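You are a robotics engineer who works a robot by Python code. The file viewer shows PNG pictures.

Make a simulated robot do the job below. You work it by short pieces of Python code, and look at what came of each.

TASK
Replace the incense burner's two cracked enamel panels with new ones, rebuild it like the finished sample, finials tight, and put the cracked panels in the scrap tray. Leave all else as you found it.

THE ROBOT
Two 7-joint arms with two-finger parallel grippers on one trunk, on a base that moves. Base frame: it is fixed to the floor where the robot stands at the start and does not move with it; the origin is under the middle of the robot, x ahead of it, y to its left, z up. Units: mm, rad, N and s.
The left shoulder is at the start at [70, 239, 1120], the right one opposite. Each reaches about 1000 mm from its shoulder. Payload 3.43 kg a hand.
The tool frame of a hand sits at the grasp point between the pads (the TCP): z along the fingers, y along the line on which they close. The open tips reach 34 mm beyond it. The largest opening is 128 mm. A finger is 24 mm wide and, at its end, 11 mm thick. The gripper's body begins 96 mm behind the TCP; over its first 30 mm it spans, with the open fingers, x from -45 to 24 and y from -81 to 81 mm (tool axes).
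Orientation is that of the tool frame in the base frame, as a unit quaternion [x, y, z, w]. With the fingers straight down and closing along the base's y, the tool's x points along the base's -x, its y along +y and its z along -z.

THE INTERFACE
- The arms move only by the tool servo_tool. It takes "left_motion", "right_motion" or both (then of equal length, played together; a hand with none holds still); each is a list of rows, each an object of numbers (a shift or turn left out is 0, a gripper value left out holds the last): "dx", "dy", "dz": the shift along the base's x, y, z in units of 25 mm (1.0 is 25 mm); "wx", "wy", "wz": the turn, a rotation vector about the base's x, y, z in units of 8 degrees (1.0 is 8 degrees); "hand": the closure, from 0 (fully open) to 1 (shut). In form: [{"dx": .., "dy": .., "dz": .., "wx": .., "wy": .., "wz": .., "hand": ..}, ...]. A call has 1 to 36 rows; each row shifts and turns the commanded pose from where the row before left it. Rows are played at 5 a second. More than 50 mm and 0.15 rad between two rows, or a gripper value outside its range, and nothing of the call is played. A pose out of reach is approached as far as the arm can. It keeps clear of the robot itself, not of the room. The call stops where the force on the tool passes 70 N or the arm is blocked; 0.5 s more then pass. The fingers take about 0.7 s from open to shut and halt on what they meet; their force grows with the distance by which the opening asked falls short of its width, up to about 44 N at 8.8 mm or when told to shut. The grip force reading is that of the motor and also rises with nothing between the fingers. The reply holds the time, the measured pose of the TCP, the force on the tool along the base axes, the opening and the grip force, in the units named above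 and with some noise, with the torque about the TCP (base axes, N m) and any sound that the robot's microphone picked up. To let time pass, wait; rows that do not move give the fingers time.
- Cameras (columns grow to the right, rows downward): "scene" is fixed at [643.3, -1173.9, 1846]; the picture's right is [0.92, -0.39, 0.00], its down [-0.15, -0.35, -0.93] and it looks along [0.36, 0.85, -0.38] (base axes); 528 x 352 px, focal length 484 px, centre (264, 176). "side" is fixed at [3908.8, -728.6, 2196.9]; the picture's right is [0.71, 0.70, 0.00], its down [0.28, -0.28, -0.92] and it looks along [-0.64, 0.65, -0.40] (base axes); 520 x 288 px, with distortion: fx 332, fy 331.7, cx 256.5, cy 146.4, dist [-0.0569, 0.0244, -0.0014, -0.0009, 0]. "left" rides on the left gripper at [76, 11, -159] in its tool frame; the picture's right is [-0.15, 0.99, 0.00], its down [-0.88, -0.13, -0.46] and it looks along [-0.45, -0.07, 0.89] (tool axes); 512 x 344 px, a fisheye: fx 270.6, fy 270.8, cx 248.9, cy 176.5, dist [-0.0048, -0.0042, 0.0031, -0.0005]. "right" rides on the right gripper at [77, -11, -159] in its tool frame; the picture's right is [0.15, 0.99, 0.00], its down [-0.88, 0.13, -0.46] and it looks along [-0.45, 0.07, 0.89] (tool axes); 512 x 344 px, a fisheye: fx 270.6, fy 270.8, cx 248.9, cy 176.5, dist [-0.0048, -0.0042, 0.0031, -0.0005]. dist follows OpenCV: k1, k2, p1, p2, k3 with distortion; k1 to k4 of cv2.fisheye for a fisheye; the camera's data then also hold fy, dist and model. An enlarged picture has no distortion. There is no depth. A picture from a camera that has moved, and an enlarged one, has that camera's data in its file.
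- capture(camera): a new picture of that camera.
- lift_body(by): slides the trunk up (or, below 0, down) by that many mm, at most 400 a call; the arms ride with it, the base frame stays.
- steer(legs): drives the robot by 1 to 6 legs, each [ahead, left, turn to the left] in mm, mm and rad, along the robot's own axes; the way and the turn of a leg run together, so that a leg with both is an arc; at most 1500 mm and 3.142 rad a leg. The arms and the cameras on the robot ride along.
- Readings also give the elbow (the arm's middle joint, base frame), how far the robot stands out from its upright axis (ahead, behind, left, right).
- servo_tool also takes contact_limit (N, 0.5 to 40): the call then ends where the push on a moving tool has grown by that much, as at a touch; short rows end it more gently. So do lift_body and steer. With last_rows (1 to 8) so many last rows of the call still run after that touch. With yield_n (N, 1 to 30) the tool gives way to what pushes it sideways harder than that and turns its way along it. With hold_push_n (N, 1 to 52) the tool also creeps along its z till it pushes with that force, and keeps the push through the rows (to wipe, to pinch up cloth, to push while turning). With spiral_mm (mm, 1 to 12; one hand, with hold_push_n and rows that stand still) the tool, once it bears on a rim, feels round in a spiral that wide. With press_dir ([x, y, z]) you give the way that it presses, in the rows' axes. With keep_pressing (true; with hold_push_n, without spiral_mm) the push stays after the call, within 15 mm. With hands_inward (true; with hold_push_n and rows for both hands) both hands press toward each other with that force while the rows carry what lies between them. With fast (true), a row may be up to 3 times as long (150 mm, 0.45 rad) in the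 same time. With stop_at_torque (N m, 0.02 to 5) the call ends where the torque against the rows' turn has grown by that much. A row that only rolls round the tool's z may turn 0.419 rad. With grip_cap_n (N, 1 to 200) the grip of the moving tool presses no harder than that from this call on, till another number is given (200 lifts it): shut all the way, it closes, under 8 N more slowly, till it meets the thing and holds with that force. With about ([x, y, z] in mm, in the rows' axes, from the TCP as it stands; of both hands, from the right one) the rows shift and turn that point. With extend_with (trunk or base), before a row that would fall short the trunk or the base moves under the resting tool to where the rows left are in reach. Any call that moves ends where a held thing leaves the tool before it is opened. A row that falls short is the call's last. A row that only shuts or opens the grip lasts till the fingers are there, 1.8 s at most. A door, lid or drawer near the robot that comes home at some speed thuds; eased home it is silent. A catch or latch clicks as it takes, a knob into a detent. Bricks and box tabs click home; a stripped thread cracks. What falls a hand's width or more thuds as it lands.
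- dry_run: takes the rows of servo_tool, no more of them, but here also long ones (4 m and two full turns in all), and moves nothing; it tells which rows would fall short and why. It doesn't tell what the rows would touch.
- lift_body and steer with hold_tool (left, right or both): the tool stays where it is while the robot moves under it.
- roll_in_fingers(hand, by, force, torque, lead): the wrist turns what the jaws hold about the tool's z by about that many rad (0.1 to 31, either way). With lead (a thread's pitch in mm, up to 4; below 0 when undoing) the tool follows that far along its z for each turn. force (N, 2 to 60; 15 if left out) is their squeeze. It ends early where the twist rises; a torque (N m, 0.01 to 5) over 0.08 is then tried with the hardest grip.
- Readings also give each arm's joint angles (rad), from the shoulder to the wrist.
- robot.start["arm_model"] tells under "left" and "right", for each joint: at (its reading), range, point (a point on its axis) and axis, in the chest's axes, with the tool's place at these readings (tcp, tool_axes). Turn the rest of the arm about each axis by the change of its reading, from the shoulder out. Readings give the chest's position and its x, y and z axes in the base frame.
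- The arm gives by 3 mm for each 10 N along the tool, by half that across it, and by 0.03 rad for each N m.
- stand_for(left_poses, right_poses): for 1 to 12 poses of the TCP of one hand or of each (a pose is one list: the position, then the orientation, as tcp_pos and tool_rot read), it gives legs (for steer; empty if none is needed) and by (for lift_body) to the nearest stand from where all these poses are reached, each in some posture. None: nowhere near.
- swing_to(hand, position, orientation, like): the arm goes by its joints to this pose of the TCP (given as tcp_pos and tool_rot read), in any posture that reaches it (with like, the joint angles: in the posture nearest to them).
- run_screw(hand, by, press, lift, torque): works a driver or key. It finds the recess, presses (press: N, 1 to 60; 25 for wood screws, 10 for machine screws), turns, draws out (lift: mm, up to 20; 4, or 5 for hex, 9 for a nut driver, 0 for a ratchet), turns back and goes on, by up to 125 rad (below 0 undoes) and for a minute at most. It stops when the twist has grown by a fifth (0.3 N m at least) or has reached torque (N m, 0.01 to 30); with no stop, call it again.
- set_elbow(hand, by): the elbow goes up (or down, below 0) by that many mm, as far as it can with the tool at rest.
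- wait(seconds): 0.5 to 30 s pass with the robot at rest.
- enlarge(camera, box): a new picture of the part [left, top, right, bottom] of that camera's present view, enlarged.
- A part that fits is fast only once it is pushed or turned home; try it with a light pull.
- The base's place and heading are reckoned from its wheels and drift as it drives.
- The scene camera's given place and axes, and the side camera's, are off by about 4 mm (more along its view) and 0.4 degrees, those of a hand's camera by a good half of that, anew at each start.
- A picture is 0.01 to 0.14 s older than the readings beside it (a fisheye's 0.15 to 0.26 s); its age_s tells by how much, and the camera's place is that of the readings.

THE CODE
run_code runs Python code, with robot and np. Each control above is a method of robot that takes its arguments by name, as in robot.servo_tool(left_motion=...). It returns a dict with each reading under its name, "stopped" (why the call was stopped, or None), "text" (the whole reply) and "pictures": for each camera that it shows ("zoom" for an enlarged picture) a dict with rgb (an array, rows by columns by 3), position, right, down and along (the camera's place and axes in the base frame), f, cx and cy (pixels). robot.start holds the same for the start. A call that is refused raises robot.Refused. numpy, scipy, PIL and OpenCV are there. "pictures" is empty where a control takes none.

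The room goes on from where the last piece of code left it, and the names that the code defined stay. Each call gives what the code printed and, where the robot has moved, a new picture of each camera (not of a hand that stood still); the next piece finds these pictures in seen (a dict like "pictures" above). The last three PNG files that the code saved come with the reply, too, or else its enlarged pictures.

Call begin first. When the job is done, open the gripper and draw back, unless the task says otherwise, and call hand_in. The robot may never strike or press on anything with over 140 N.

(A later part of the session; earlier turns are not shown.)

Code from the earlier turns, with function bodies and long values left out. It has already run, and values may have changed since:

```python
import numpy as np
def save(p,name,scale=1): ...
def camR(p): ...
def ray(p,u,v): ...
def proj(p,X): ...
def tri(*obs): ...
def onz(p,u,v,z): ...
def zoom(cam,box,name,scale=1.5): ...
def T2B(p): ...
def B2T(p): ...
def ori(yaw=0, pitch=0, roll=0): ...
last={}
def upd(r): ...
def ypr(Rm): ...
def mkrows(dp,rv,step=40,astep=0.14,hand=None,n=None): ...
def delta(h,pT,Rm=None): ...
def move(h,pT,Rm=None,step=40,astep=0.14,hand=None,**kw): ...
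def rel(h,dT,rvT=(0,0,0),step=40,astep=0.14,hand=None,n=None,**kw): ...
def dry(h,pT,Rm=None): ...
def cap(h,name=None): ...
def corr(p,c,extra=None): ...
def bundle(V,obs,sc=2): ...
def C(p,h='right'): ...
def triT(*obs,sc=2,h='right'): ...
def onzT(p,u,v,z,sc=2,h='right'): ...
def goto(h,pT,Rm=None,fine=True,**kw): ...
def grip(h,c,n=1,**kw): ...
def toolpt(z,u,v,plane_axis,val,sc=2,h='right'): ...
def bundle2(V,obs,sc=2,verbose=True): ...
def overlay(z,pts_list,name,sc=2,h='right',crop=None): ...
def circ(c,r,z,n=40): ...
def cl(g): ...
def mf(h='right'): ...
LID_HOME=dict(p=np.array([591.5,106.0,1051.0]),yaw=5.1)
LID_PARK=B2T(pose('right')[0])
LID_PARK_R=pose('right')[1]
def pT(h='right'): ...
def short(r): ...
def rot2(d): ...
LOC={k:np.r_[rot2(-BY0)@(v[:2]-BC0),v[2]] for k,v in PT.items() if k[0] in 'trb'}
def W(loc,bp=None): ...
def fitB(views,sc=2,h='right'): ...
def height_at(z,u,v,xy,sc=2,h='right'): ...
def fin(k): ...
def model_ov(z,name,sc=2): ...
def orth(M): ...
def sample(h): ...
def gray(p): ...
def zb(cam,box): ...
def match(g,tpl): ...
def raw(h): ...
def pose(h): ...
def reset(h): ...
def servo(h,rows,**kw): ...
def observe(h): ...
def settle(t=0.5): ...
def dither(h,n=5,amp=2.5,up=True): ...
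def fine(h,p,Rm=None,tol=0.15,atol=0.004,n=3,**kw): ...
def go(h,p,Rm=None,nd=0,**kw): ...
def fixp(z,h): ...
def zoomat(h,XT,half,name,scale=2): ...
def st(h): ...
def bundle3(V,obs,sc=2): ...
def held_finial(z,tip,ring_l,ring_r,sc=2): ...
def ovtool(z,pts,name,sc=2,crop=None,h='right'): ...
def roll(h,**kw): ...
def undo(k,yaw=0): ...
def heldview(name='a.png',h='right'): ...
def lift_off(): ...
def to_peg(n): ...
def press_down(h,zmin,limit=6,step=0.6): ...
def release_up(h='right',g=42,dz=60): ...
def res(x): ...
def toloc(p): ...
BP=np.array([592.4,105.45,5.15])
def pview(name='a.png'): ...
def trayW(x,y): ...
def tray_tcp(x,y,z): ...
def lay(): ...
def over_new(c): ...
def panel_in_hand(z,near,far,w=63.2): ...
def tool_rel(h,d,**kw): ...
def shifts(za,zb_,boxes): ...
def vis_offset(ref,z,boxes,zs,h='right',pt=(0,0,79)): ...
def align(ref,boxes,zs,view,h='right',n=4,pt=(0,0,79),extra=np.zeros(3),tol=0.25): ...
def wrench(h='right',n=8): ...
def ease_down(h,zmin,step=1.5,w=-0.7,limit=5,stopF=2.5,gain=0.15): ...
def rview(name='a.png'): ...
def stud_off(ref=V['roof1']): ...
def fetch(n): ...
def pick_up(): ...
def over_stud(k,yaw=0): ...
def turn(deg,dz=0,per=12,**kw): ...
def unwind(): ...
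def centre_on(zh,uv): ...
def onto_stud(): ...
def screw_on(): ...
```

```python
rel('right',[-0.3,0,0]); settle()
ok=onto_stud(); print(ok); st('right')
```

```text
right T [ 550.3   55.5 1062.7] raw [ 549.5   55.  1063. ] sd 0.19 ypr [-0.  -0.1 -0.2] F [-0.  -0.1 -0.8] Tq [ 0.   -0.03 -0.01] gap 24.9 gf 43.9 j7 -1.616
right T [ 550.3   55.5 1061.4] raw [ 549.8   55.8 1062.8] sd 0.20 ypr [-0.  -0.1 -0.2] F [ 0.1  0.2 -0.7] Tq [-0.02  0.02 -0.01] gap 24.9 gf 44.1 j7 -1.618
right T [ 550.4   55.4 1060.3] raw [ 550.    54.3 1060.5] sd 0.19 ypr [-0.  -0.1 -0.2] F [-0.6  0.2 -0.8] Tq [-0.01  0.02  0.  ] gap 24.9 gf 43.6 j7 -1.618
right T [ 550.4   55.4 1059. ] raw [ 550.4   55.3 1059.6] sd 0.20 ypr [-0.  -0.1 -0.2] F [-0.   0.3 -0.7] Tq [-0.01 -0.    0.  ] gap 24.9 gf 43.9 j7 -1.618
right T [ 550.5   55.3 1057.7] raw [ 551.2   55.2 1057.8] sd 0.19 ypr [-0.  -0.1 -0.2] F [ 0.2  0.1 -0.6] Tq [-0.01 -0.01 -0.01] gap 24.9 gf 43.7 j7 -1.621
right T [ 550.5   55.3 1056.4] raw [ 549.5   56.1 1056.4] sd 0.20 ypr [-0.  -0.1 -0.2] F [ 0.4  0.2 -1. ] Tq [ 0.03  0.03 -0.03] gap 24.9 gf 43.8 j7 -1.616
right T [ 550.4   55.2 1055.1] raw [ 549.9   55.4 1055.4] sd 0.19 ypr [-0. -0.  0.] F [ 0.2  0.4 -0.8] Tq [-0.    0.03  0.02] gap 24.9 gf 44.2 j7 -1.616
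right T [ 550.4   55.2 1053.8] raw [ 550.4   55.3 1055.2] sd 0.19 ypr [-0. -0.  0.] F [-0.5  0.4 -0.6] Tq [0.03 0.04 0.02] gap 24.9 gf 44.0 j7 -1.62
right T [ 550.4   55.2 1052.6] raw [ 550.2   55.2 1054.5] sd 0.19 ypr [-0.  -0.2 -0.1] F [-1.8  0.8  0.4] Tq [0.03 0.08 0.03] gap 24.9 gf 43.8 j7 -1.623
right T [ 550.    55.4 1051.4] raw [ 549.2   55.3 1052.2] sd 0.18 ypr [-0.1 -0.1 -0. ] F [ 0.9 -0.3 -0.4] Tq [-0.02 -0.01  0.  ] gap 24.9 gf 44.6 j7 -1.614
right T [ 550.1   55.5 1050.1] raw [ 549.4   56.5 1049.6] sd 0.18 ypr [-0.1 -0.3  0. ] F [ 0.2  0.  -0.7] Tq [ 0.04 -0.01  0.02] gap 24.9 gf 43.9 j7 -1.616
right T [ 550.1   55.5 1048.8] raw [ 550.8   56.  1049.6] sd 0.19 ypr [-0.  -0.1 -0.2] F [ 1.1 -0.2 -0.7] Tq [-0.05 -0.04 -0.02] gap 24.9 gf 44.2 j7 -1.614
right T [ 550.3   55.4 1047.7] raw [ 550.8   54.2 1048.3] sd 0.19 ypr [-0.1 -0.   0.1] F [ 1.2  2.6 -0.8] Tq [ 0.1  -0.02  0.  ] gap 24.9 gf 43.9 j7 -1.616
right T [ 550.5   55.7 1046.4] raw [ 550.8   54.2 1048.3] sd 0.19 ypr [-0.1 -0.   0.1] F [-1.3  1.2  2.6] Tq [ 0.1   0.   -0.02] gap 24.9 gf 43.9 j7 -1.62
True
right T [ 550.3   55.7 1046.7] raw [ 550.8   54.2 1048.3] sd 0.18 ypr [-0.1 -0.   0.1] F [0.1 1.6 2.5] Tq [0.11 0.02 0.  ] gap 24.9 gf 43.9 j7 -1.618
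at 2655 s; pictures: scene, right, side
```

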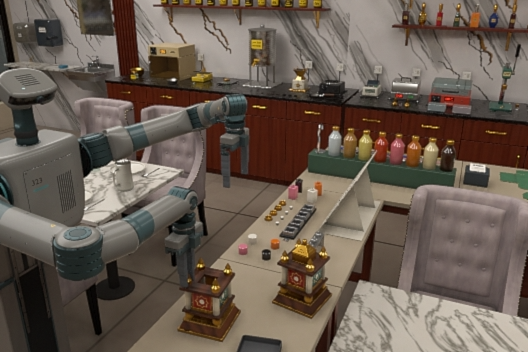

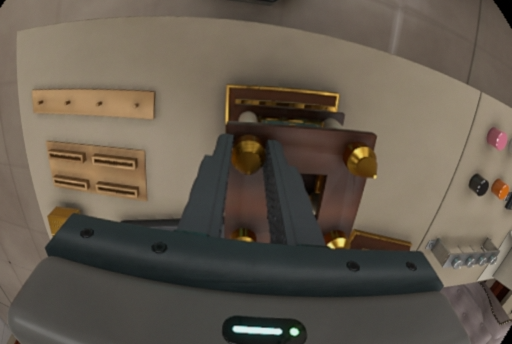

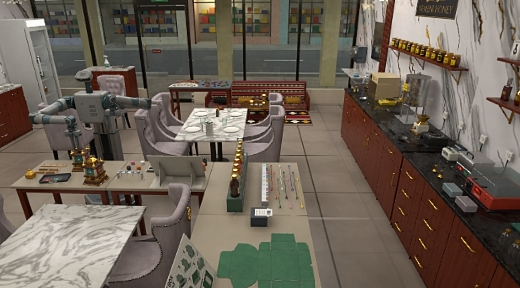

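```python
screw_on()
```

```text
right T [ 550.4   55.5 1047.1] raw [ 550.8   54.2 1048.1] sd 0.28 ypr [-60.   -0.    0.2] F [0.4 3.3 0.5] Tq [ 0.07 -0.03  0.03] gap 24.9 gf 43.8 j7 -0.571
right T [ 550.9   55.4 1047.3] raw [ 550.8   54.2 1047.9] sd 0.31 ypr [-120.3   -0.1    0.1] F [1.2 2.3 0.4] Tq [ 0.05 -0.07  0.01] gap 24.8 gf 44.6 j7 0.482
right T [ 551.    55.3 1047.4] raw [ 550.8   54.4 1047.8] sd 0.32 ypr [-179.9   -0.1    0.2] F [ 1.8 -0.4  0. ] Tq [ 0.02 -0.08 -0.03] gap 24.8 gf 43.9 j7 1.517
right T [ 551.1   55.2 1047.6] raw [ 550.3   55.1 1048. ] sd 0.32 ypr [120.2  -0.1   0.2] F [-0.4 -2.6  0. ] Tq [ 0.04 -0.03 -0.01] gap 24.8 gf 44.1 j7 2.557
right T [ 551.2   55.  1048.5] raw [ 550.3   55.  1048. ] sd 0.27 ypr [120.2  -0.1   0.2] F [ 0.4  1.9 -3.3] Tq [ 0.09 -0.02 -0.03] gap 24.8 gf 43.8 j7 2.559
right T [ 551.2   55.  1047.4] raw [ 550.3   55.1 1048. ] sd 0.28 ypr [120.   -0.    0.2] F [ 1.8 -0.4 -0.6] Tq [ 0.05 -0.1  -0.03] gap 24.8 gf 44.1 j7 2.56
t: 2735.1 | fingers rolled: 19.024 | strokes: 7
right T [ 550.2   54.6 1043.4] raw [ 550.4   54.9 1043.9] sd 0.47 ypr [110.2   0.8  -0.1] F [ 0.1 -0.3 -0.1] Tq [ 0.02 -0.01  0.01] gap 39.0 gf 0.1 j7 2.721
t: 2760.0 | fingers rolled: 2.653 | strokes: 3 | stopped: the twist at the wrist rose to the torque asked for
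right T [ 550.1   53.6 1042.8] raw [ 550.    53.8 1043.2] sd 0.47 ypr [138.5   0.2  -0.4] F [0.3 0.4 0.1] Tq [-0.01  0.01  0.01] gap 38.7 gf 0.1 j7 2.236
at 2761 s; pictures: scene, right, side
```

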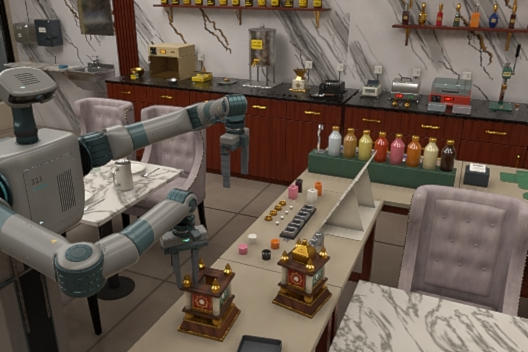

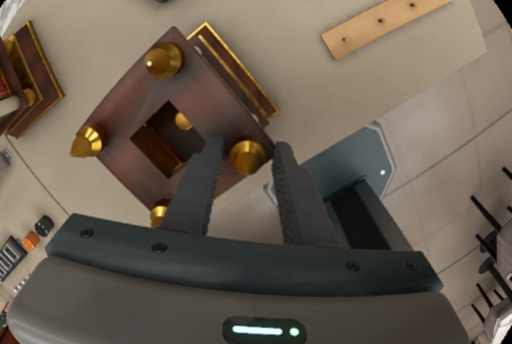

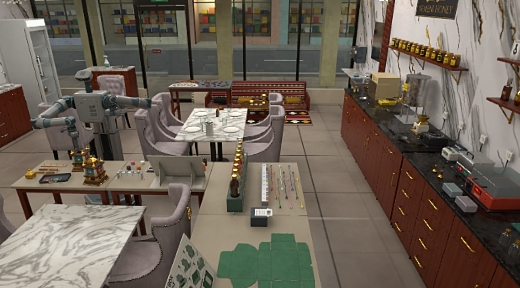

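```python
print(fin('NR'))
grip('right',1.0,grip_cap_n=40); settle(1.0); st('right')
for i in range(4):
    r=turn(-3,per=1.0,stop_at_torque=0.22); settle(0.8); st('right'); print(r['stopped'])
    if r['stopped'] or abs(last['right_torque'][2] if 'right_torque' in last else 0)>0.2: break
print([k for k in last.keys()])
```

```text
[550.805  55.615]
right T [ 550.1   53.6 1042.8] raw [ 549.9   55.3 1042.3] sd 0.47 ypr [138.4   0.2  -0.6] F [1.3 0.  0.3] Tq [-0.05  0.03 -0.01] gap 24.5 gf 43.7 j7 2.238
STOPPED: stopped in row 3 (right hand): the torque grew by the amount asked; the commanded pose is now the measured one
right T [ 550.2   55.3 1042.5] raw [ 549.8   55.3 1042.3] sd 0.47 ypr [137.8   0.1  -0.4] F [ 2.6 -1.2  0. ] Tq [ 0.04 -0.03 -0.12] gap 24.5 gf 44.0 j7 2.251
stopped in row 3 (right hand): the torque grew by the amount asked; the commanded pose is now the measured one
['stopped', 'text', 't', 'left_tcp_pos', 'left_tool_rot', 'left_contact_force', 'left_mean force', 'left_wrist_torque', 'left_finger_gap', 'left_gripper_force', 'left_joint angles', 'left_elbow', 'right_tcp_pos', 'right_tool_rot', 'right_contact_force', 'right_mean force', 'right_wrist_torque', 'right_finger_gap', 'right_gripper_force', 'right_joint angles', 'right_elbow', 'trunk travel left (down, up)', 'robot x, y, heading', 'stands out', 'chest position', 'chest axes', "right joints allow a turn about the tool's z of", 'taken', 'stopped in row 20 (right hand)', 'stopped in row 21 (right hand)', 'stopped in row 15 (right hand)', "left joints allow a turn about the tool's z of", 'fingers rolled', 'strokes', 'stopped in row 12 (right hand)', 'stopped in row 16 (right hand)', 'stopped in row 36 (right hand)', 'stopped in row 35 (right hand)', 'stopped in row 8 (right hand)', 'stopped in row 30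 (right hand)', 'stopped in row 5 (right hand)', 'stopped in row 3 (right hand)']
at 2764 s; pictures: scene, right, side
```

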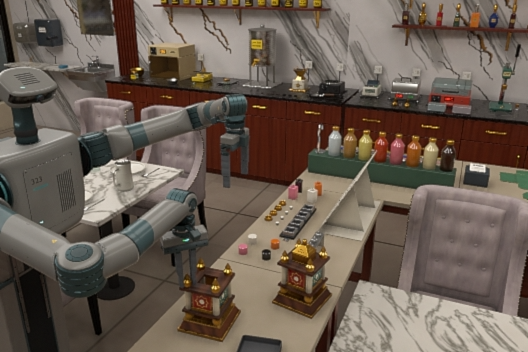

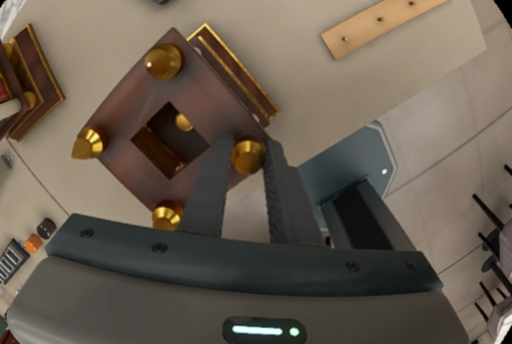

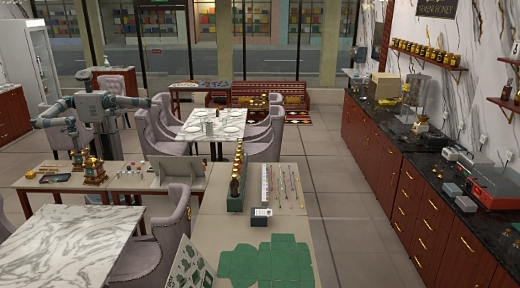

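```python
def tight_test(maxn=8,lim=0.22,stepd=0.5):
    for i in range(maxn):
        r=turn(-stepd,per=0.5); settle(0.8); st('right')
        if last['right_wrist_torque'][2]>lim: return True
    return False
print(tight_test())
```

```text
right T [ 550.2   55.3 1042.5] raw [ 549.9   55.4 1042.3] sd 0.47 ypr [137.9   0.2  -0.5] F [-2.3  0.6 -0.2] Tq [ 0.01 -0.02  0.22] gap 24.5 gf 43.9 j7 2.246
right T [ 550.2   55.3 1042.5] raw [ 549.9   55.3 1042.3] sd 0.47 ypr [137.6   0.3  -0.5] F [-3.6 -0.3 -0.2] Tq [ 0.03 -0.01  0.13] gap 24.5 gf 44.0 j7 2.248
right T [ 550.2   55.3 1042.5] raw [ 550.1   55.3 1042.3] sd 0.47 ypr [136.9   0.2  -0.2] F [-4.7 -0.7 -0.1] Tq [-0.01  0.01  0.14] gap 24.5 gf 44.3 j7 2.258
right T [ 550.2   55.3 1042.5] raw [ 550.1   55.3 1042.3] sd 0.47 ypr [136.5   0.2  -0.2] F [-3.4 -2.2 -0.1] Tq [-0.11  0.21  0.18] gap 24.5 gf 44.2 j7 2.267
right T [ 550.2   55.3 1042.5] raw [ 550.    55.4 1042.3] sd 0.47 ypr [135.8   0.2  -0.2] F [-3.2 -2.3  0.4] Tq [-0.08  0.17  0.14] gap 24.5 gf 43.8 j7 2.279
right T [ 550.2   55.1 1042.4] raw [ 550.    55.4 1042.3] sd 0.34 ypr [135.5   0.2  -0.2] F [-3.4 -0.4  0.2] Tq [-0.08  0.2   0.09] gap 24.5 gf 44.4 j7 2.283
right T [ 550.2   55.1 1042.4] raw [ 550.    55.4 1042.3] sd 0.34 ypr [134.7   0.1  -0.1] F [-0.9 -1.1  0.3] Tq [-0.17  0.2   0.14] gap 24.5 gf 44.1 j7 2.3
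right T [ 550.2   55.1 1042.4] raw [ 550.    55.4 1042.3] sd 0.34 ypr [134.4   0.1  -0.2] F [-1.   0.2 -0.1] Tq [-0.12  0.22  0.15] gap 24.5 gf 43.7 j7 2.306
False
at 2774 s; pictures: scene, right, side
```

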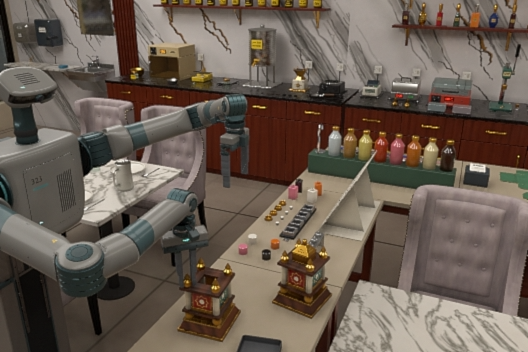

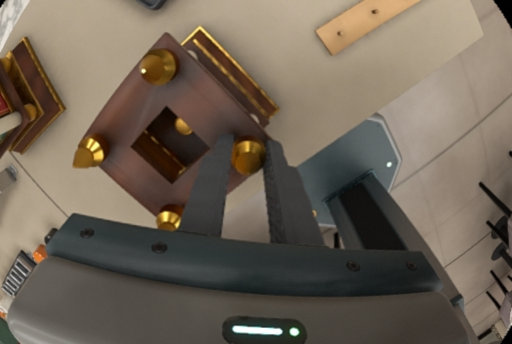

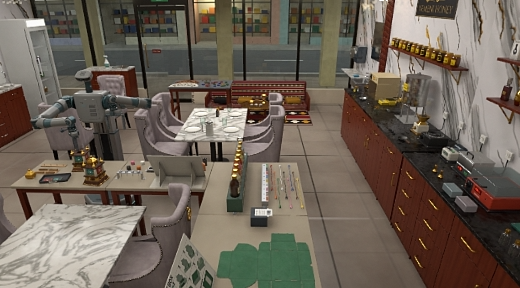

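```python
def tq(n=4):
    v=[]
    for i in range(n):
        settle(0.5); v.append(last['right_wrist_torque'][2])
    return np.mean(v)
def tight_test(maxn=8,lim=0.24,stepd=2):
    for i in range(maxn):
        r=turn(-stepd,per=0.5,stop_at_torque=0.25); T=tq(3); st('right'); print('   T %.3f'%T, r['stopped'])
        if T>lim: return True
        F=mf()
        if np.linalg.norm(F[:2])>2.0: rel('right',np.r_[np.clip(F[:2]*0.08,-0.3,0.3),0])
    return False
print(tight_test(6))
```

```text
right T [ 550.3   55.2 1042.4] raw [ 549.9   55.5 1042.3] sd 0.28 ypr [132.3   0.   -0.3] F [ 0.1 -2.3 -0. ] Tq [-0.14  0.22  0.09] gap 24.5 gf 43.9 j7 2.344
   T 0.103 None
right T [ 550.3   55.  1042.4] raw [ 550.    55.4 1042.3] sd 0.28 ypr [130.4   0.1  -0.2] F [-1.  -2.5  0. ] Tq [-0.13 -0.05  0.08] gap 24.5 gf 43.7 j7 2.377
   T 0.107 None
right T [ 550.2   55.  1042.2] raw [ 550.    55.4 1042.3] sd 0.24 ypr [128.3   0.2  -0.5] F [1.7 3.2 0. ] Tq [-0.09  0.22  0.08] gap 24.5 gf 44.3 j7 2.414
   T 0.133 None
right T [ 550.4   55.3 1042.2] raw [ 550.    55.5 1042.3] sd 0.25 ypr [126.1  -0.1  -0.3] F [-0.3 -1.9 -0.7] Tq [-0.12  0.24  0.09] gap 24.5 gf 43.9 j7 2.454
   T 0.103 None
right T [ 550.4   55.2 1042.1] raw [ 550.    55.5 1042.3] sd 0.22 ypr [124.4  -0.1  -0.3] F [-1.7 -2.8 -4. ] Tq [ 0.   -0.04  0.08] gap 24.5 gf 43.9 j7 2.484
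   T 0.143 None
right T [ 550.3   55.  1042.1] raw [ 550.    55.5 1042.3] sd 0.23 ypr [122.2   0.   -0.3] F [-1.6 -2.4  0.5] Tq [-0.01 -0.04  0.09] gap 24.5 gf 43.6 j7 2.519
   T 0.140 None
False
at 2794 s; pictures: scene, right, side
```

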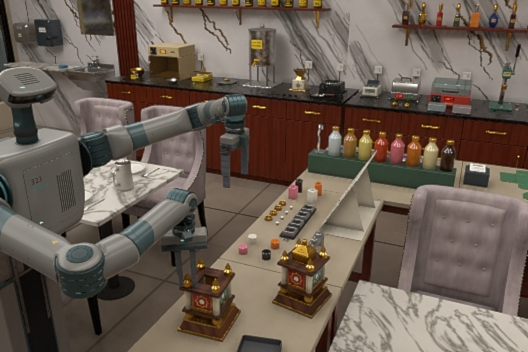

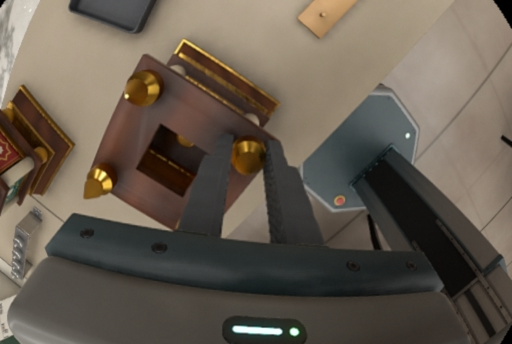

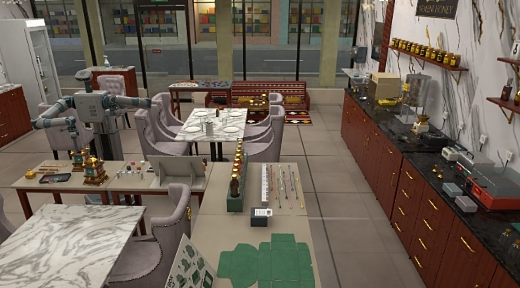

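```python
za=zoom('right',[218,126,278,186],'za.png')
r=turn(-7,per=1.0,stop_at_torque=0.25); print(r['stopped'], r['right_wrist_torque']); settle(0.6); st('right')
zb=zoom('right',[218,126,278,186],'zb.png')
```

```text
None [0.1, 0.26, 0.3]
right T [ 550.1   54.9 1042.1] raw [ 550.1   55.6 1042.3] sd 0.21 ypr [115.5  -0.   -0.4] F [-0.4 -1.1 -0.1] Tq [-0.1   0.22  0.11] gap 24.5 gf 44.2 j7 2.637
at 2798 s; pictures: scene, right, side, za.png, zb.png
```

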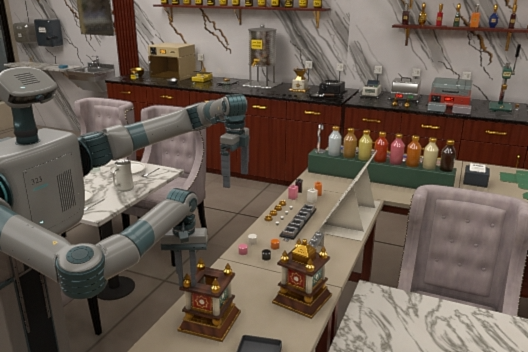

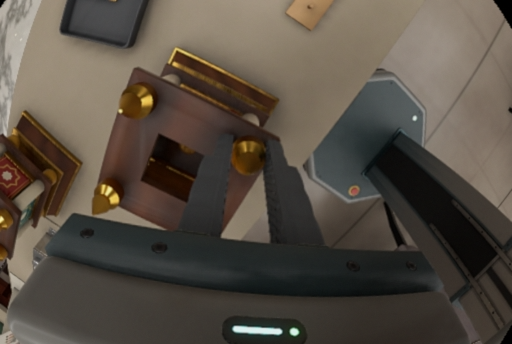

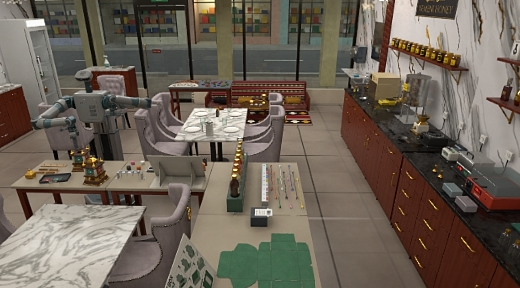

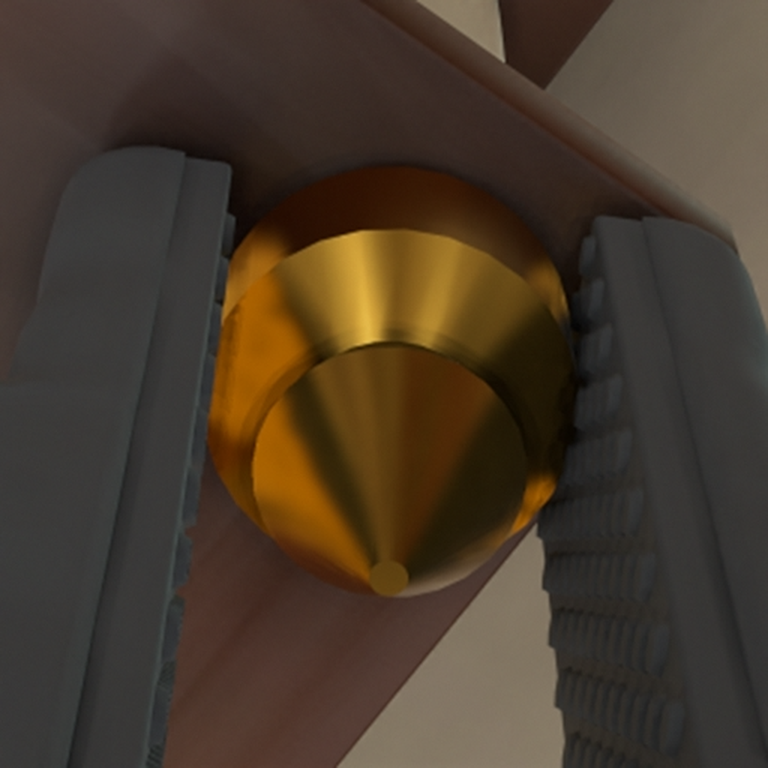

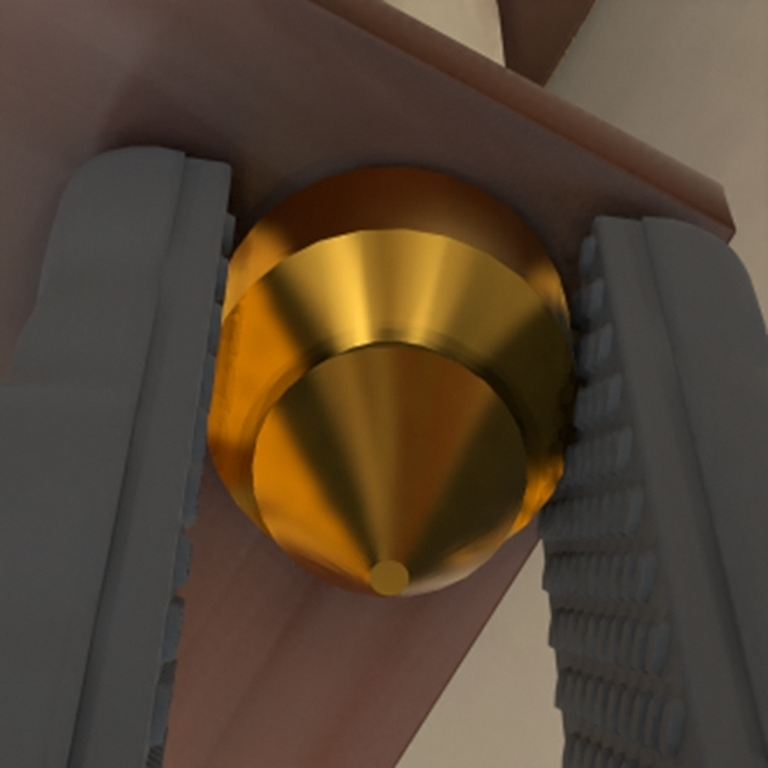

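```python
from PIL import Image
import cv2
def rim(z):
    im=z['rgb'].astype(float); s=im.shape[1]/768
    g=im[:,:,1]
    xs=np.arange(int(300*s),int(500*s)); ys=[]
    for x in xs:
        y0,y1=int(215*s),int(275*s)
        col=cv2.GaussianBlur(g[y0:y1,x-1:x+2].mean(1)[:,None],(1,5),0.8)[:,0]
        d=np.diff(col); k=np.argmax(d); w=np.clip(d[max(k-2,0):k+3],0,None); ys.append(y0+np.sum(w*np.arange(max(k-2,0),k+3)[:len(w)])/w.sum())
    ys=np.array(ys); c=np.polyfit(xs,ys,4); return xs/s,(ys-np.polyval(c,xs))/s
xa,ra=rim(za); xb,rb=rim(zb)
img=np.full((400,800,3),255,np.uint8)
for x,r,col,o in ((xa,ra,(255,0,0),130),(xb,rb,(0,0,255),270)):
    pts=np.c_[(x-300)*4,o+r*80].astype(np.int32); cv2.polylines(img,[pts],False,col,2)
Image.fromarray(img).save('rim.png')
print(np.corrcoef(ra,rb)[0,1])
```

```text
0.9252933377320741
at 2798 s; pictures: rim.png
```

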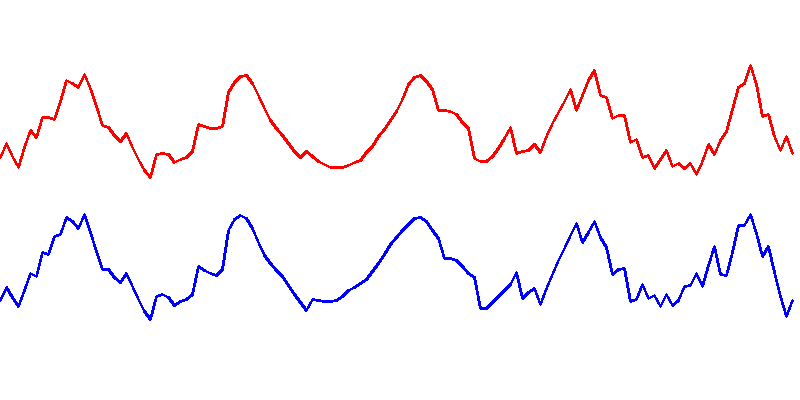

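```python
def logturn(n,d=4,per=1.0,lim=0.33):
    for i in range(n):
        r=turn(-d,per=per,stop_at_torque=0.27); a=r['right_wrist_torque'][2]
        txt=r['text']; 
        vs=[]
        for k in range(3):
            q=settle(0.5); vs.append(q['right_wrist_torque'][2]); txt+=q['text']
        print('yaw %.1f j7 %.3f'%(ypr(pose('right')[1])[0],last['right_joint angles'][6]),'T',a,vs,'F',mf().round(1),'SOUND' if any(w in txt.lower() for w in('sound','crack','click','heard')) else '')
        if r['stopped'] or np.mean(vs)>lim: break
    return r
rr=logturn(3)
print(rr['text'])
```

```text
yaw 111.4 j7 2.705 T 0.3 [0.23, 0.24, 0.15] F [ 0.1 -1.9 -0.4] 
yaw 107.3 j7 2.777 T 0.27 [0.18, 0.17, 0.12] F [-0.4 -2.3  0.1] 
yaw 103.3 j7 2.845 T 0.33 [0.15, 0.19, 0.13] F [-0.4 -2.2  0.1] 
t: 2806.2
left_tcp_pos: [1185.8, 317.7, 1228.4]
left_tool_rot: [0.399, 0.917, 0.002, -0.001]
left_contact_force: [0.1, 0.1, -0.4]
left_wrist_torque: [-0.03, 0.01, 0.01]
left_finger_gap: 128.2
left_gripper_force: 0.0
left_joint angles: [1.787, 1.19, -1.403, 1.873, -1.381, 1.897, -2.416]
left_elbow: [1141.6, 637.2, 1355.0]
right_tcp_pos: [924.2, 34.7, 1042.3]
right_tool_rot: [-0.475, 0.88, -0.002, 0.001]
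right_contact_force: [-1.2, -1.8, 0.0]
right_wrist_torque: [0.05, 0.17, 0.33]
right_finger_gap: 24.5
right_gripper_force: 44.2
right_joint angles: [1.388, 0.155, -1.41, 1.695, -1.744, 1.717, 2.836]
right_elbow: [637.9, -147.6, 1235.3]
right joints allow a turn about the tool's z of: [0.175, -5.76]
trunk travel left (down, up): [-789.0, 151.0]
robot x, y, heading: [509.9, 401.5, -0.825]
stands out: [619.0, 299.0, 704.0, 334.0]
chest position: [514.1, 397.4, 1309.3]
chest axes: [[0.6767, -0.7362, -0.0043], [0.7362, 0.6767, -0.0017], [0.0041, -0.002, 1.0]]
at 2808 s; pictures: scene, right, side
```

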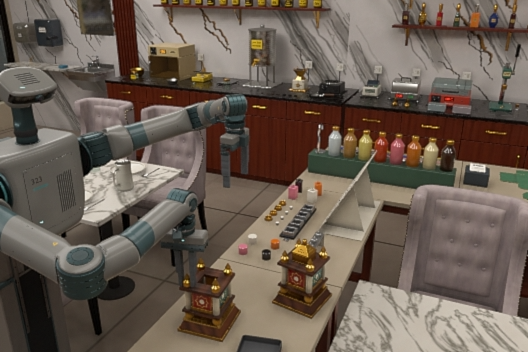

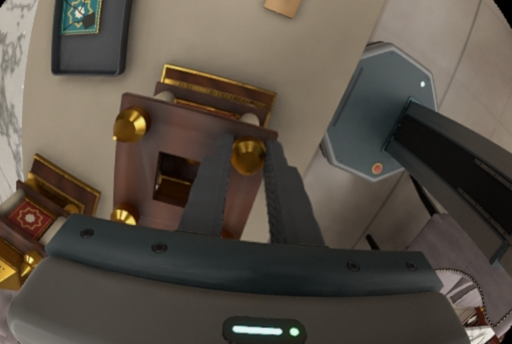

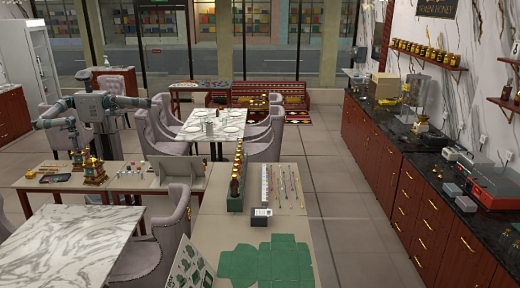

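```python
grip('right',cl(40)); settle(0.8); st('right')
unwind(); st('right')
print(LOC); print(BP)
```

```text
right T [ 550.3   55.  1042.1] raw [ 549.8   55.  1042.4] sd 0.17 ypr [102.8   0.   -0.7] F [ 0.1 -0.1  0.3] Tq [-0.    0.01  0.04] gap 39.4 gf 0.0 j7 2.857
right T [ 550.    55.  1118.1] raw [ 549.2   54.9 1118.1] sd 0.39 ypr [ 0.1  0.2 -0.1] F [ 0.  -0.  -0.1] Tq [0.01 0.01 0.04] gap 39.4 gf 0.1 j7 -1.614
{'bFL': array([ 74.7,  74.7, 860. ]), 'bNL': array([-74.7,  74.7, 860. ]), 'bNR': array([-74.7, -74.7, 860. ]), 'rFL': array([  63.7,   63.7, 1005.2]), 'rFR': array([  63.7,  -63.7, 1005.2]), 'rNL': array([ -63.7,   63.7, 1005.2]), 'rNR': array([ -63.7,  -63.7, 1005.2]), 'tFL': array([  45.9,   45.9, 1047.5]), 'tFR': array([  45.9,  -45.9, 1047.5]), 'tNL': array([ -45.9,   45.9, 1047.5]), 'tNR': array([ -45.9,  -45.9, 1047.5]), 'bFR': array([ 74.7, -74.7, 860. ]), 'sNR': array([ -45.9,  -45.9, 1019. ]), 'hNR': array([ -24.4,  -24.4, 1005.2]), 'sNL': array([ -45.9,   45.9, 1019. ]), 'hNL': array([ -24.4,   24.4, 1005.2]), 'sFR': array([  45.9,  -45.9, 1019. ]), 'hFR': array([  24.4,  -24.4, 1005.2]), 'sFL': array([  45.9,   45.9, 1019. ]), 'hFL': array([  24.4,   24.4, 1005.2])}
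[592.4  105.45   5.15]
at 2827 s; pictures: scene, right, side
```

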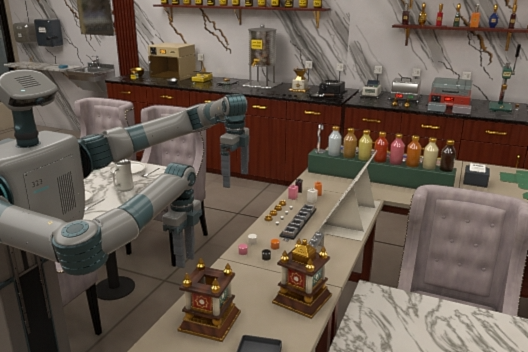

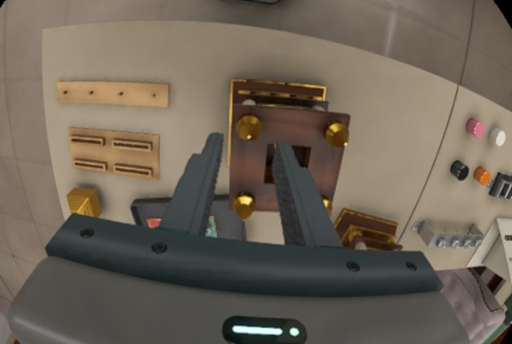

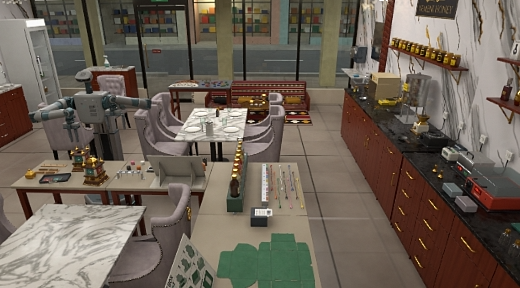

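```python
grip('right',cl(100)); settle()
go('right',np.array([592.,105.,1118.]),ori(0),nd=2); st('right')
z=zoomat('right',np.array([592.4,105.45,990.]),85,'z.png'); model_ov(z,'zo.png')
```

```text
right T [ 592.  105. 1118.] raw [ 592.3  105.3 1118.8] sd 0.23 ypr [0.2 0.2 0.2] F [ 0.1 -0.2 -0.1] Tq [-0.01 -0.    0.01] gap 99.7 gf 0.2 j7 -1.742
at 2839 s; pictures: scene, right, side, z.png, zo.png
```

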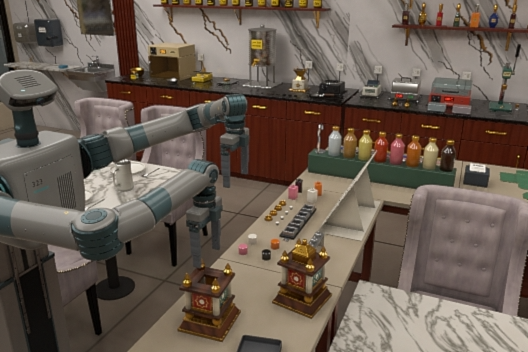

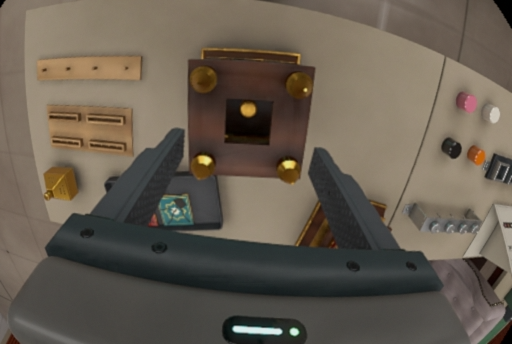

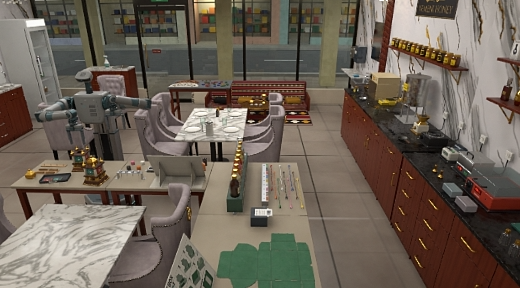

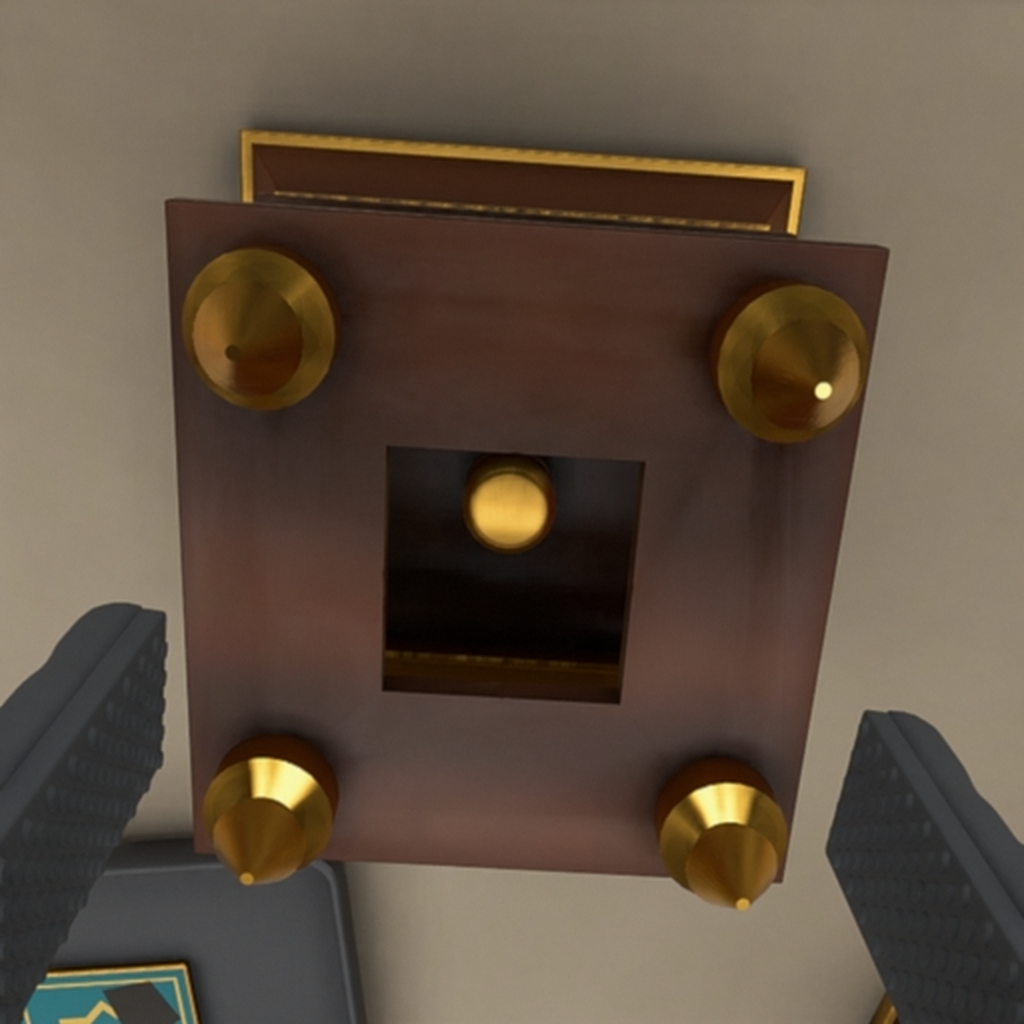

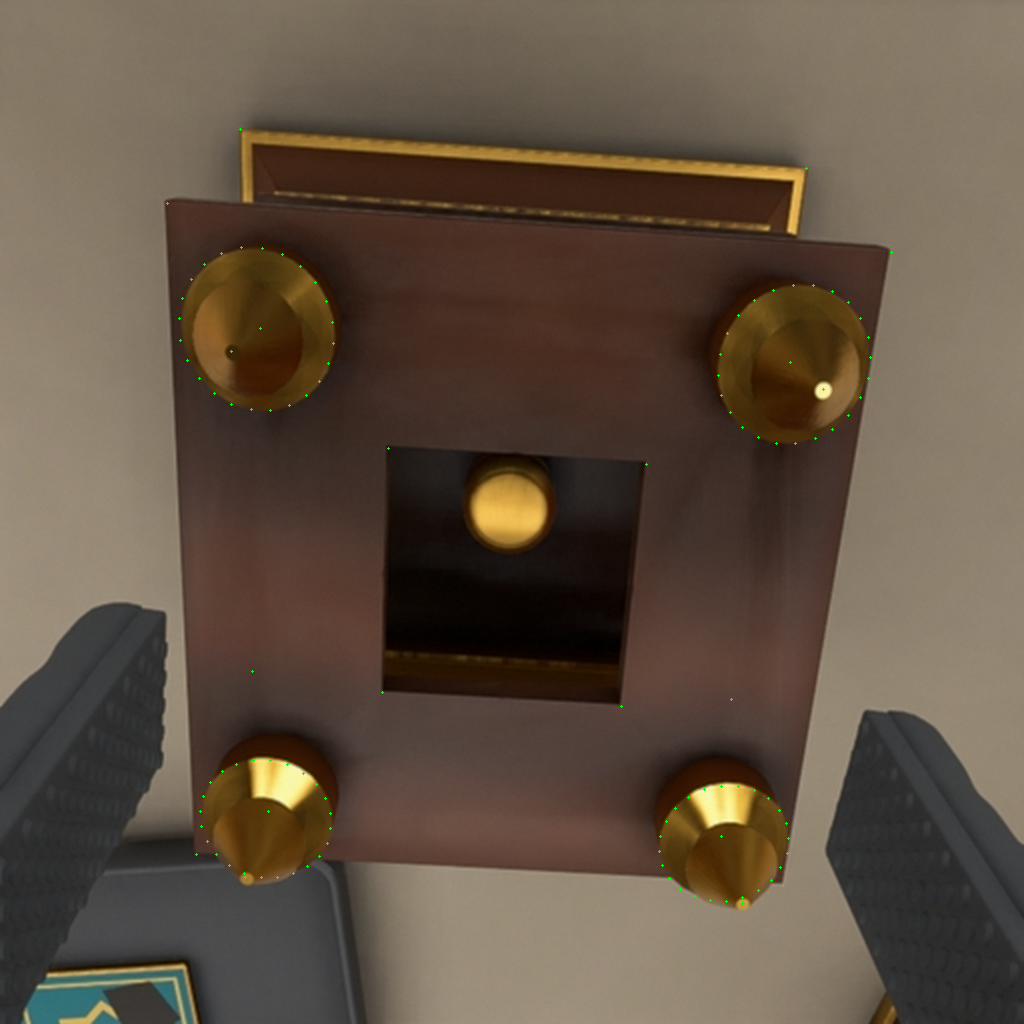

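```python
def check_fin(k):
    p=fin(k)+np.array([-0.4,-0.3])
    grip('right',cl(42)); settle()
    if not go('right',np.r_[p,1095.],ori(0),nd=1): return
    r=rel('right',[0,0,-52],step=4,contact_limit=5); settle()
    if r['stopped']: st('right'); return
    grip('right',1.0,grip_cap_n=40); settle(1.0); st('right')
    logturn(2,d=4,per=1.0,lim=0.22)
    grip('right',cl(42)); settle(0.8); st('right')
    rel('right',[0,0,52],step=8,contact_limit=6); settle()
check_fin('NL')
```

```text
right T [ 542.2  146.7 1042.7] raw [ 543.   146.3 1041.3] sd 0.23 ypr [ 0.1 -0.   0. ] F [0.4 2.6 0. ] Tq [ 0.06 -0.04  0.  ] gap 25.0 gf 43.8 j7 -1.606
yaw -3.7 j7 -1.539 T 0.26 [0.18, 0.11, 0.06] F [0.6 4.6 0. ] 
yaw -7.6 j7 -1.471 T 0.29 [0.15, 0.14, 0.12] F [1.9 2.9 0.2] 
right T [ 542.2  146.8 1042.3] raw [ 540.8  145.3 1041.7] sd 0.19 ypr [-7.5 -0.3 -0.3] F [ 0.1 -0.2  0.2] Tq [0.03 0.02 0.03] gap 41.9 gf 0.1 j7 -1.471
at 2866 s; pictures: scene, right, side
```

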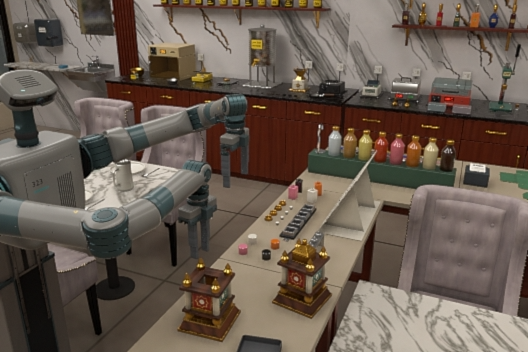

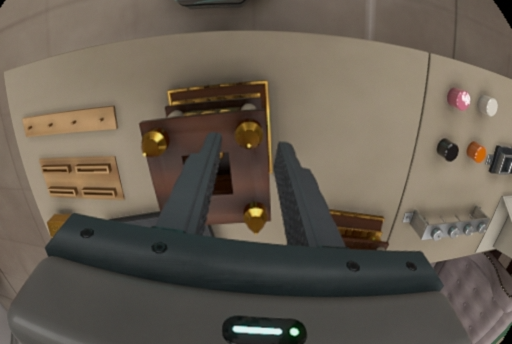

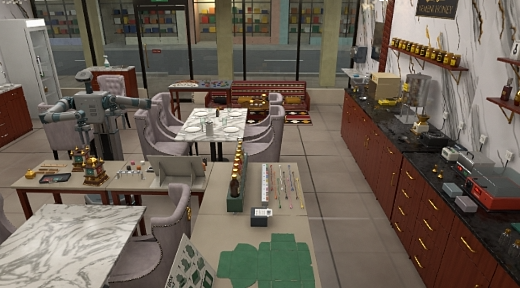

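```python
check_fin('FL'); check_fin('FR')
```

```text
right T [ 633.5  155.2 1042.9] raw [ 634.6  155.9 1041.7] sd 0.24 ypr [-0.   0.1  0. ] F [0.4 1.7 0.4] Tq [ 0.08  0.12 -0.06] gap 24.9 gf 43.8 j7 -1.895
yaw -3.6 j7 -1.840 T 0.21 [0.15, 0.15, 0.11] F [-1.3 -2.7  0.9] 
yaw -7.6 j7 -1.770 T 0.31 [0.21, 0.15, 0.13] F [-1.2 -5.3  0.4] 
right T [ 633.7  155.3 1042.7] raw [ 633.8  154.5 1042.6] sd 0.20 ypr [-7.6 -0.1 -0.3] F [ 0.2 -0.2 -0. ] Tq [ 0.01  0.   -0.04] gap 41.2 gf 0.0 j7 -1.768
right T [ 642.1   63.7 1043.4] raw [ 642.4   63.7 1043.7] sd 0.23 ypr [-0.1 -0.   0. ] F [-1.5 -3.4  0.4] Tq [-0.02 -0.06  0.04] gap 24.6 gf 44.4 j7 -1.901
yaw -4.0 j7 -1.829 T 0.12 [0.09, 0.04, 0.03] F [ 1.6 -1.1  2.8] 
yaw -8.2 j7 -1.754 T 0.13 [0.11, 0.09, 0.07] F [ 1.9 -1.5  3.1] 
right T [ 642.2   63.6 1043.7] raw [ 642.    63.1 1043. ] sd 0.19 ypr [-8.2  0.   0.2] F [-0.4 -0.2  0.2] Tq [-0.02 -0.01  0.  ] gap 41.7 gf 0.0 j7 -1.754
at 2913 s; pictures: scene, right, side
```

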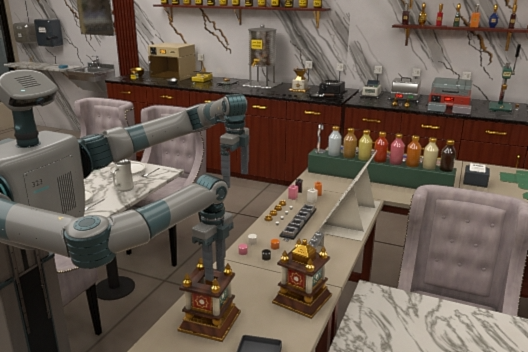

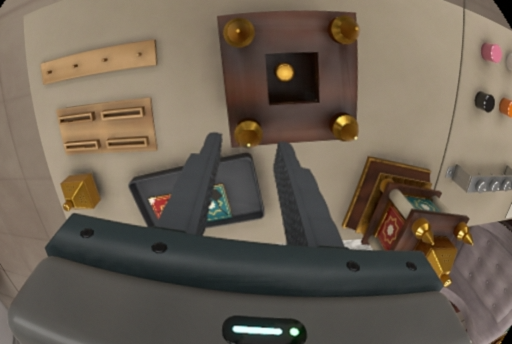

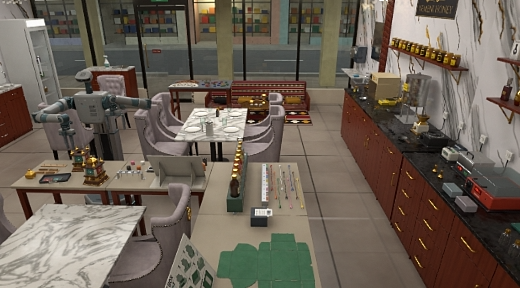

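```python
p=np.array([642.0,63.4])
go('right',np.r_[p,1095.],ori(30),nd=1)
r=rel('right',[0,0,-52.3],step=4,contact_limit=5); settle(); st('right')
if not r['stopped']:
    grip('right',1.0,grip_cap_n=40); settle(1.0); st('right')
    for i in range(10):
        rr=logturn(1,d=6,per=1.0,lim=0.22)
        if rr['stopped'] or rr['right_wrist_torque'][2]>=0.27: break
        F=mf()
        if np.linalg.norm(F)>2.0: rel('right',np.clip(F*np.array([0.08,0.08,0.15]),-0.3,0.3))
    st('right')
```

```text
right T [ 642.2   63.3 1042.7] raw [ 642.9   63.  1042.5] sd 0.23 ypr [30.1  0.1  0. ] F [ 0.2 -0.3  0.2] Tq [ 0.   -0.01 -0.02] gap 41.7 gf 0.0 j7 -2.423
right T [ 642.2   63.3 1042.7] raw [ 642.4   64.5 1042.4] sd 0.23 ypr [29.6 -0.   0.1] F [-2.6  1.   0. ] Tq [0.05 0.08 0.  ] gap 24.4 gf 43.7 j7 -2.417
yaw 23.8 j7 -2.313 T 0.16 [0.07, 0.06, 0.03] F [0.4 2.3 0.5] 
yaw 17.8 j7 -2.208 T 0.12 [0.11, 0.07, 0.02] F [-2.6  0.8 -0. ] 
yaw 11.9 j7 -2.107 T 0.15 [0.1, 0.03, 0.1] F [0.4 2.6 0.1] 
yaw 5.8 j7 -2.000 T 0.14 [0.12, 0.04, 0.06] F [ 0.2  2.3 -0. ] 
yaw -0.0 j7 -1.899 T 0.22 [0.15, 0.1, 0.07] F [ 2.6 -1.5  0.5] 
yaw -6.2 j7 -1.787 T 0.22 [0.13, 0.09, 0.11] F [ 1.7 -1.3  0. ] 
yaw -12.0 j7 -1.695 T 0.23 [0.2, 0.09, 0.09] F [-2.5 -0.9  0.3] 
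yaw -18.1 j7 -1.587 T 0.23 [0.19, 0.17, 0.11] F [-2.7 -0.8 -0.3] 
yaw -24.2 j7 -1.485 T 0.25 [0.16, 0.12, 0.09] F [-3.   0.1 -0. ] 
yaw -30.1 j7 -1.377 T 0.25 [0.19, 0.1, 0.11] F [ 0.   2.5 -0.2] 
right T [ 641.9   64.  1042.5] raw [ 642.5   64.3 1042.4] sd 0.17 ypr [-30.1   0.1  -0.1] F [ 0.   2.5 -0.2] Tq [ 0.04 -0.05  0.05] gap 24.5 gf 44.0 j7 -1.377
at 2965 s; pictures: scene, right, side
```

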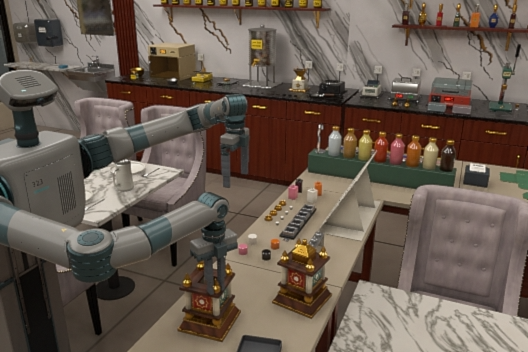

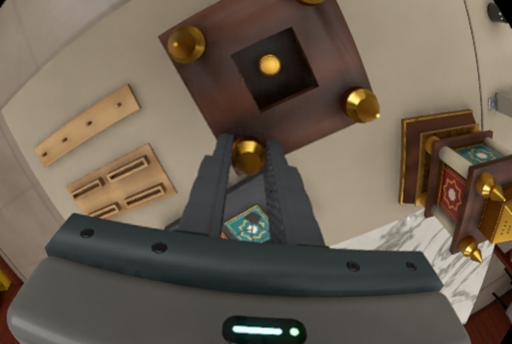

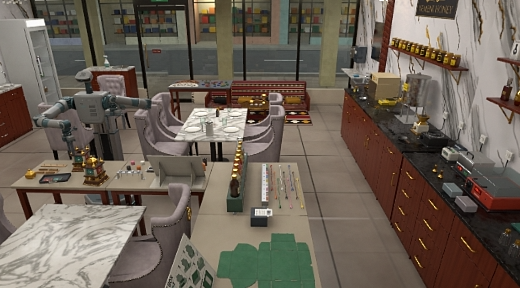

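```python
logturn(1,d=6,per=1.0,lim=0.22)
grip('right',cl(42)); settle(0.8); st('right')
rel('right',[0,0,40],step=8,contact_limit=6); rel('right',[0,0,50],step=15); settle()
go('right',pT(),ori(0)); st('right')
print(LID_PARK, LID_HOME, ypr(LID_PARK_R) if np.shape(LID_PARK_R)==(3,3) else LID_PARK_R)
print(dry('right',np.array([700,-100,1135.]),ori(5.1)))
```

```text
yaw -36.1 j7 -1.272 T 0.31 [0.19, 0.16, 0.05] F [ 2.1 -1.6  0.1] 
right T [ 642.    64.  1042.5] raw [ 641.2   63.8 1043. ] sd 0.16 ypr [-36.1  -0.   -0.2] F [ 0.1  0.1 -0. ] Tq [-0.04  0.02 -0.01] gap 41.5 gf 0.0 j7 -1.272
right T [ 642.    64.1 1132.6] raw [ 642.1   64.4 1132.8] sd 0.26 ypr [-0.  -0.5  0.2] F [ 0.  0. -0.] Tq [0.01 0.01 0.  ] gap 41.5 gf 0.1 j7 -1.904
[ 791.43  -251.352  904.5  ] {'p': array([ 591.5,  106. , 1051. ]), 'yaw': 5.1} [5.071 0.066 0.148]
every row is in reach
at 2979 s; pictures: scene, right, side
```

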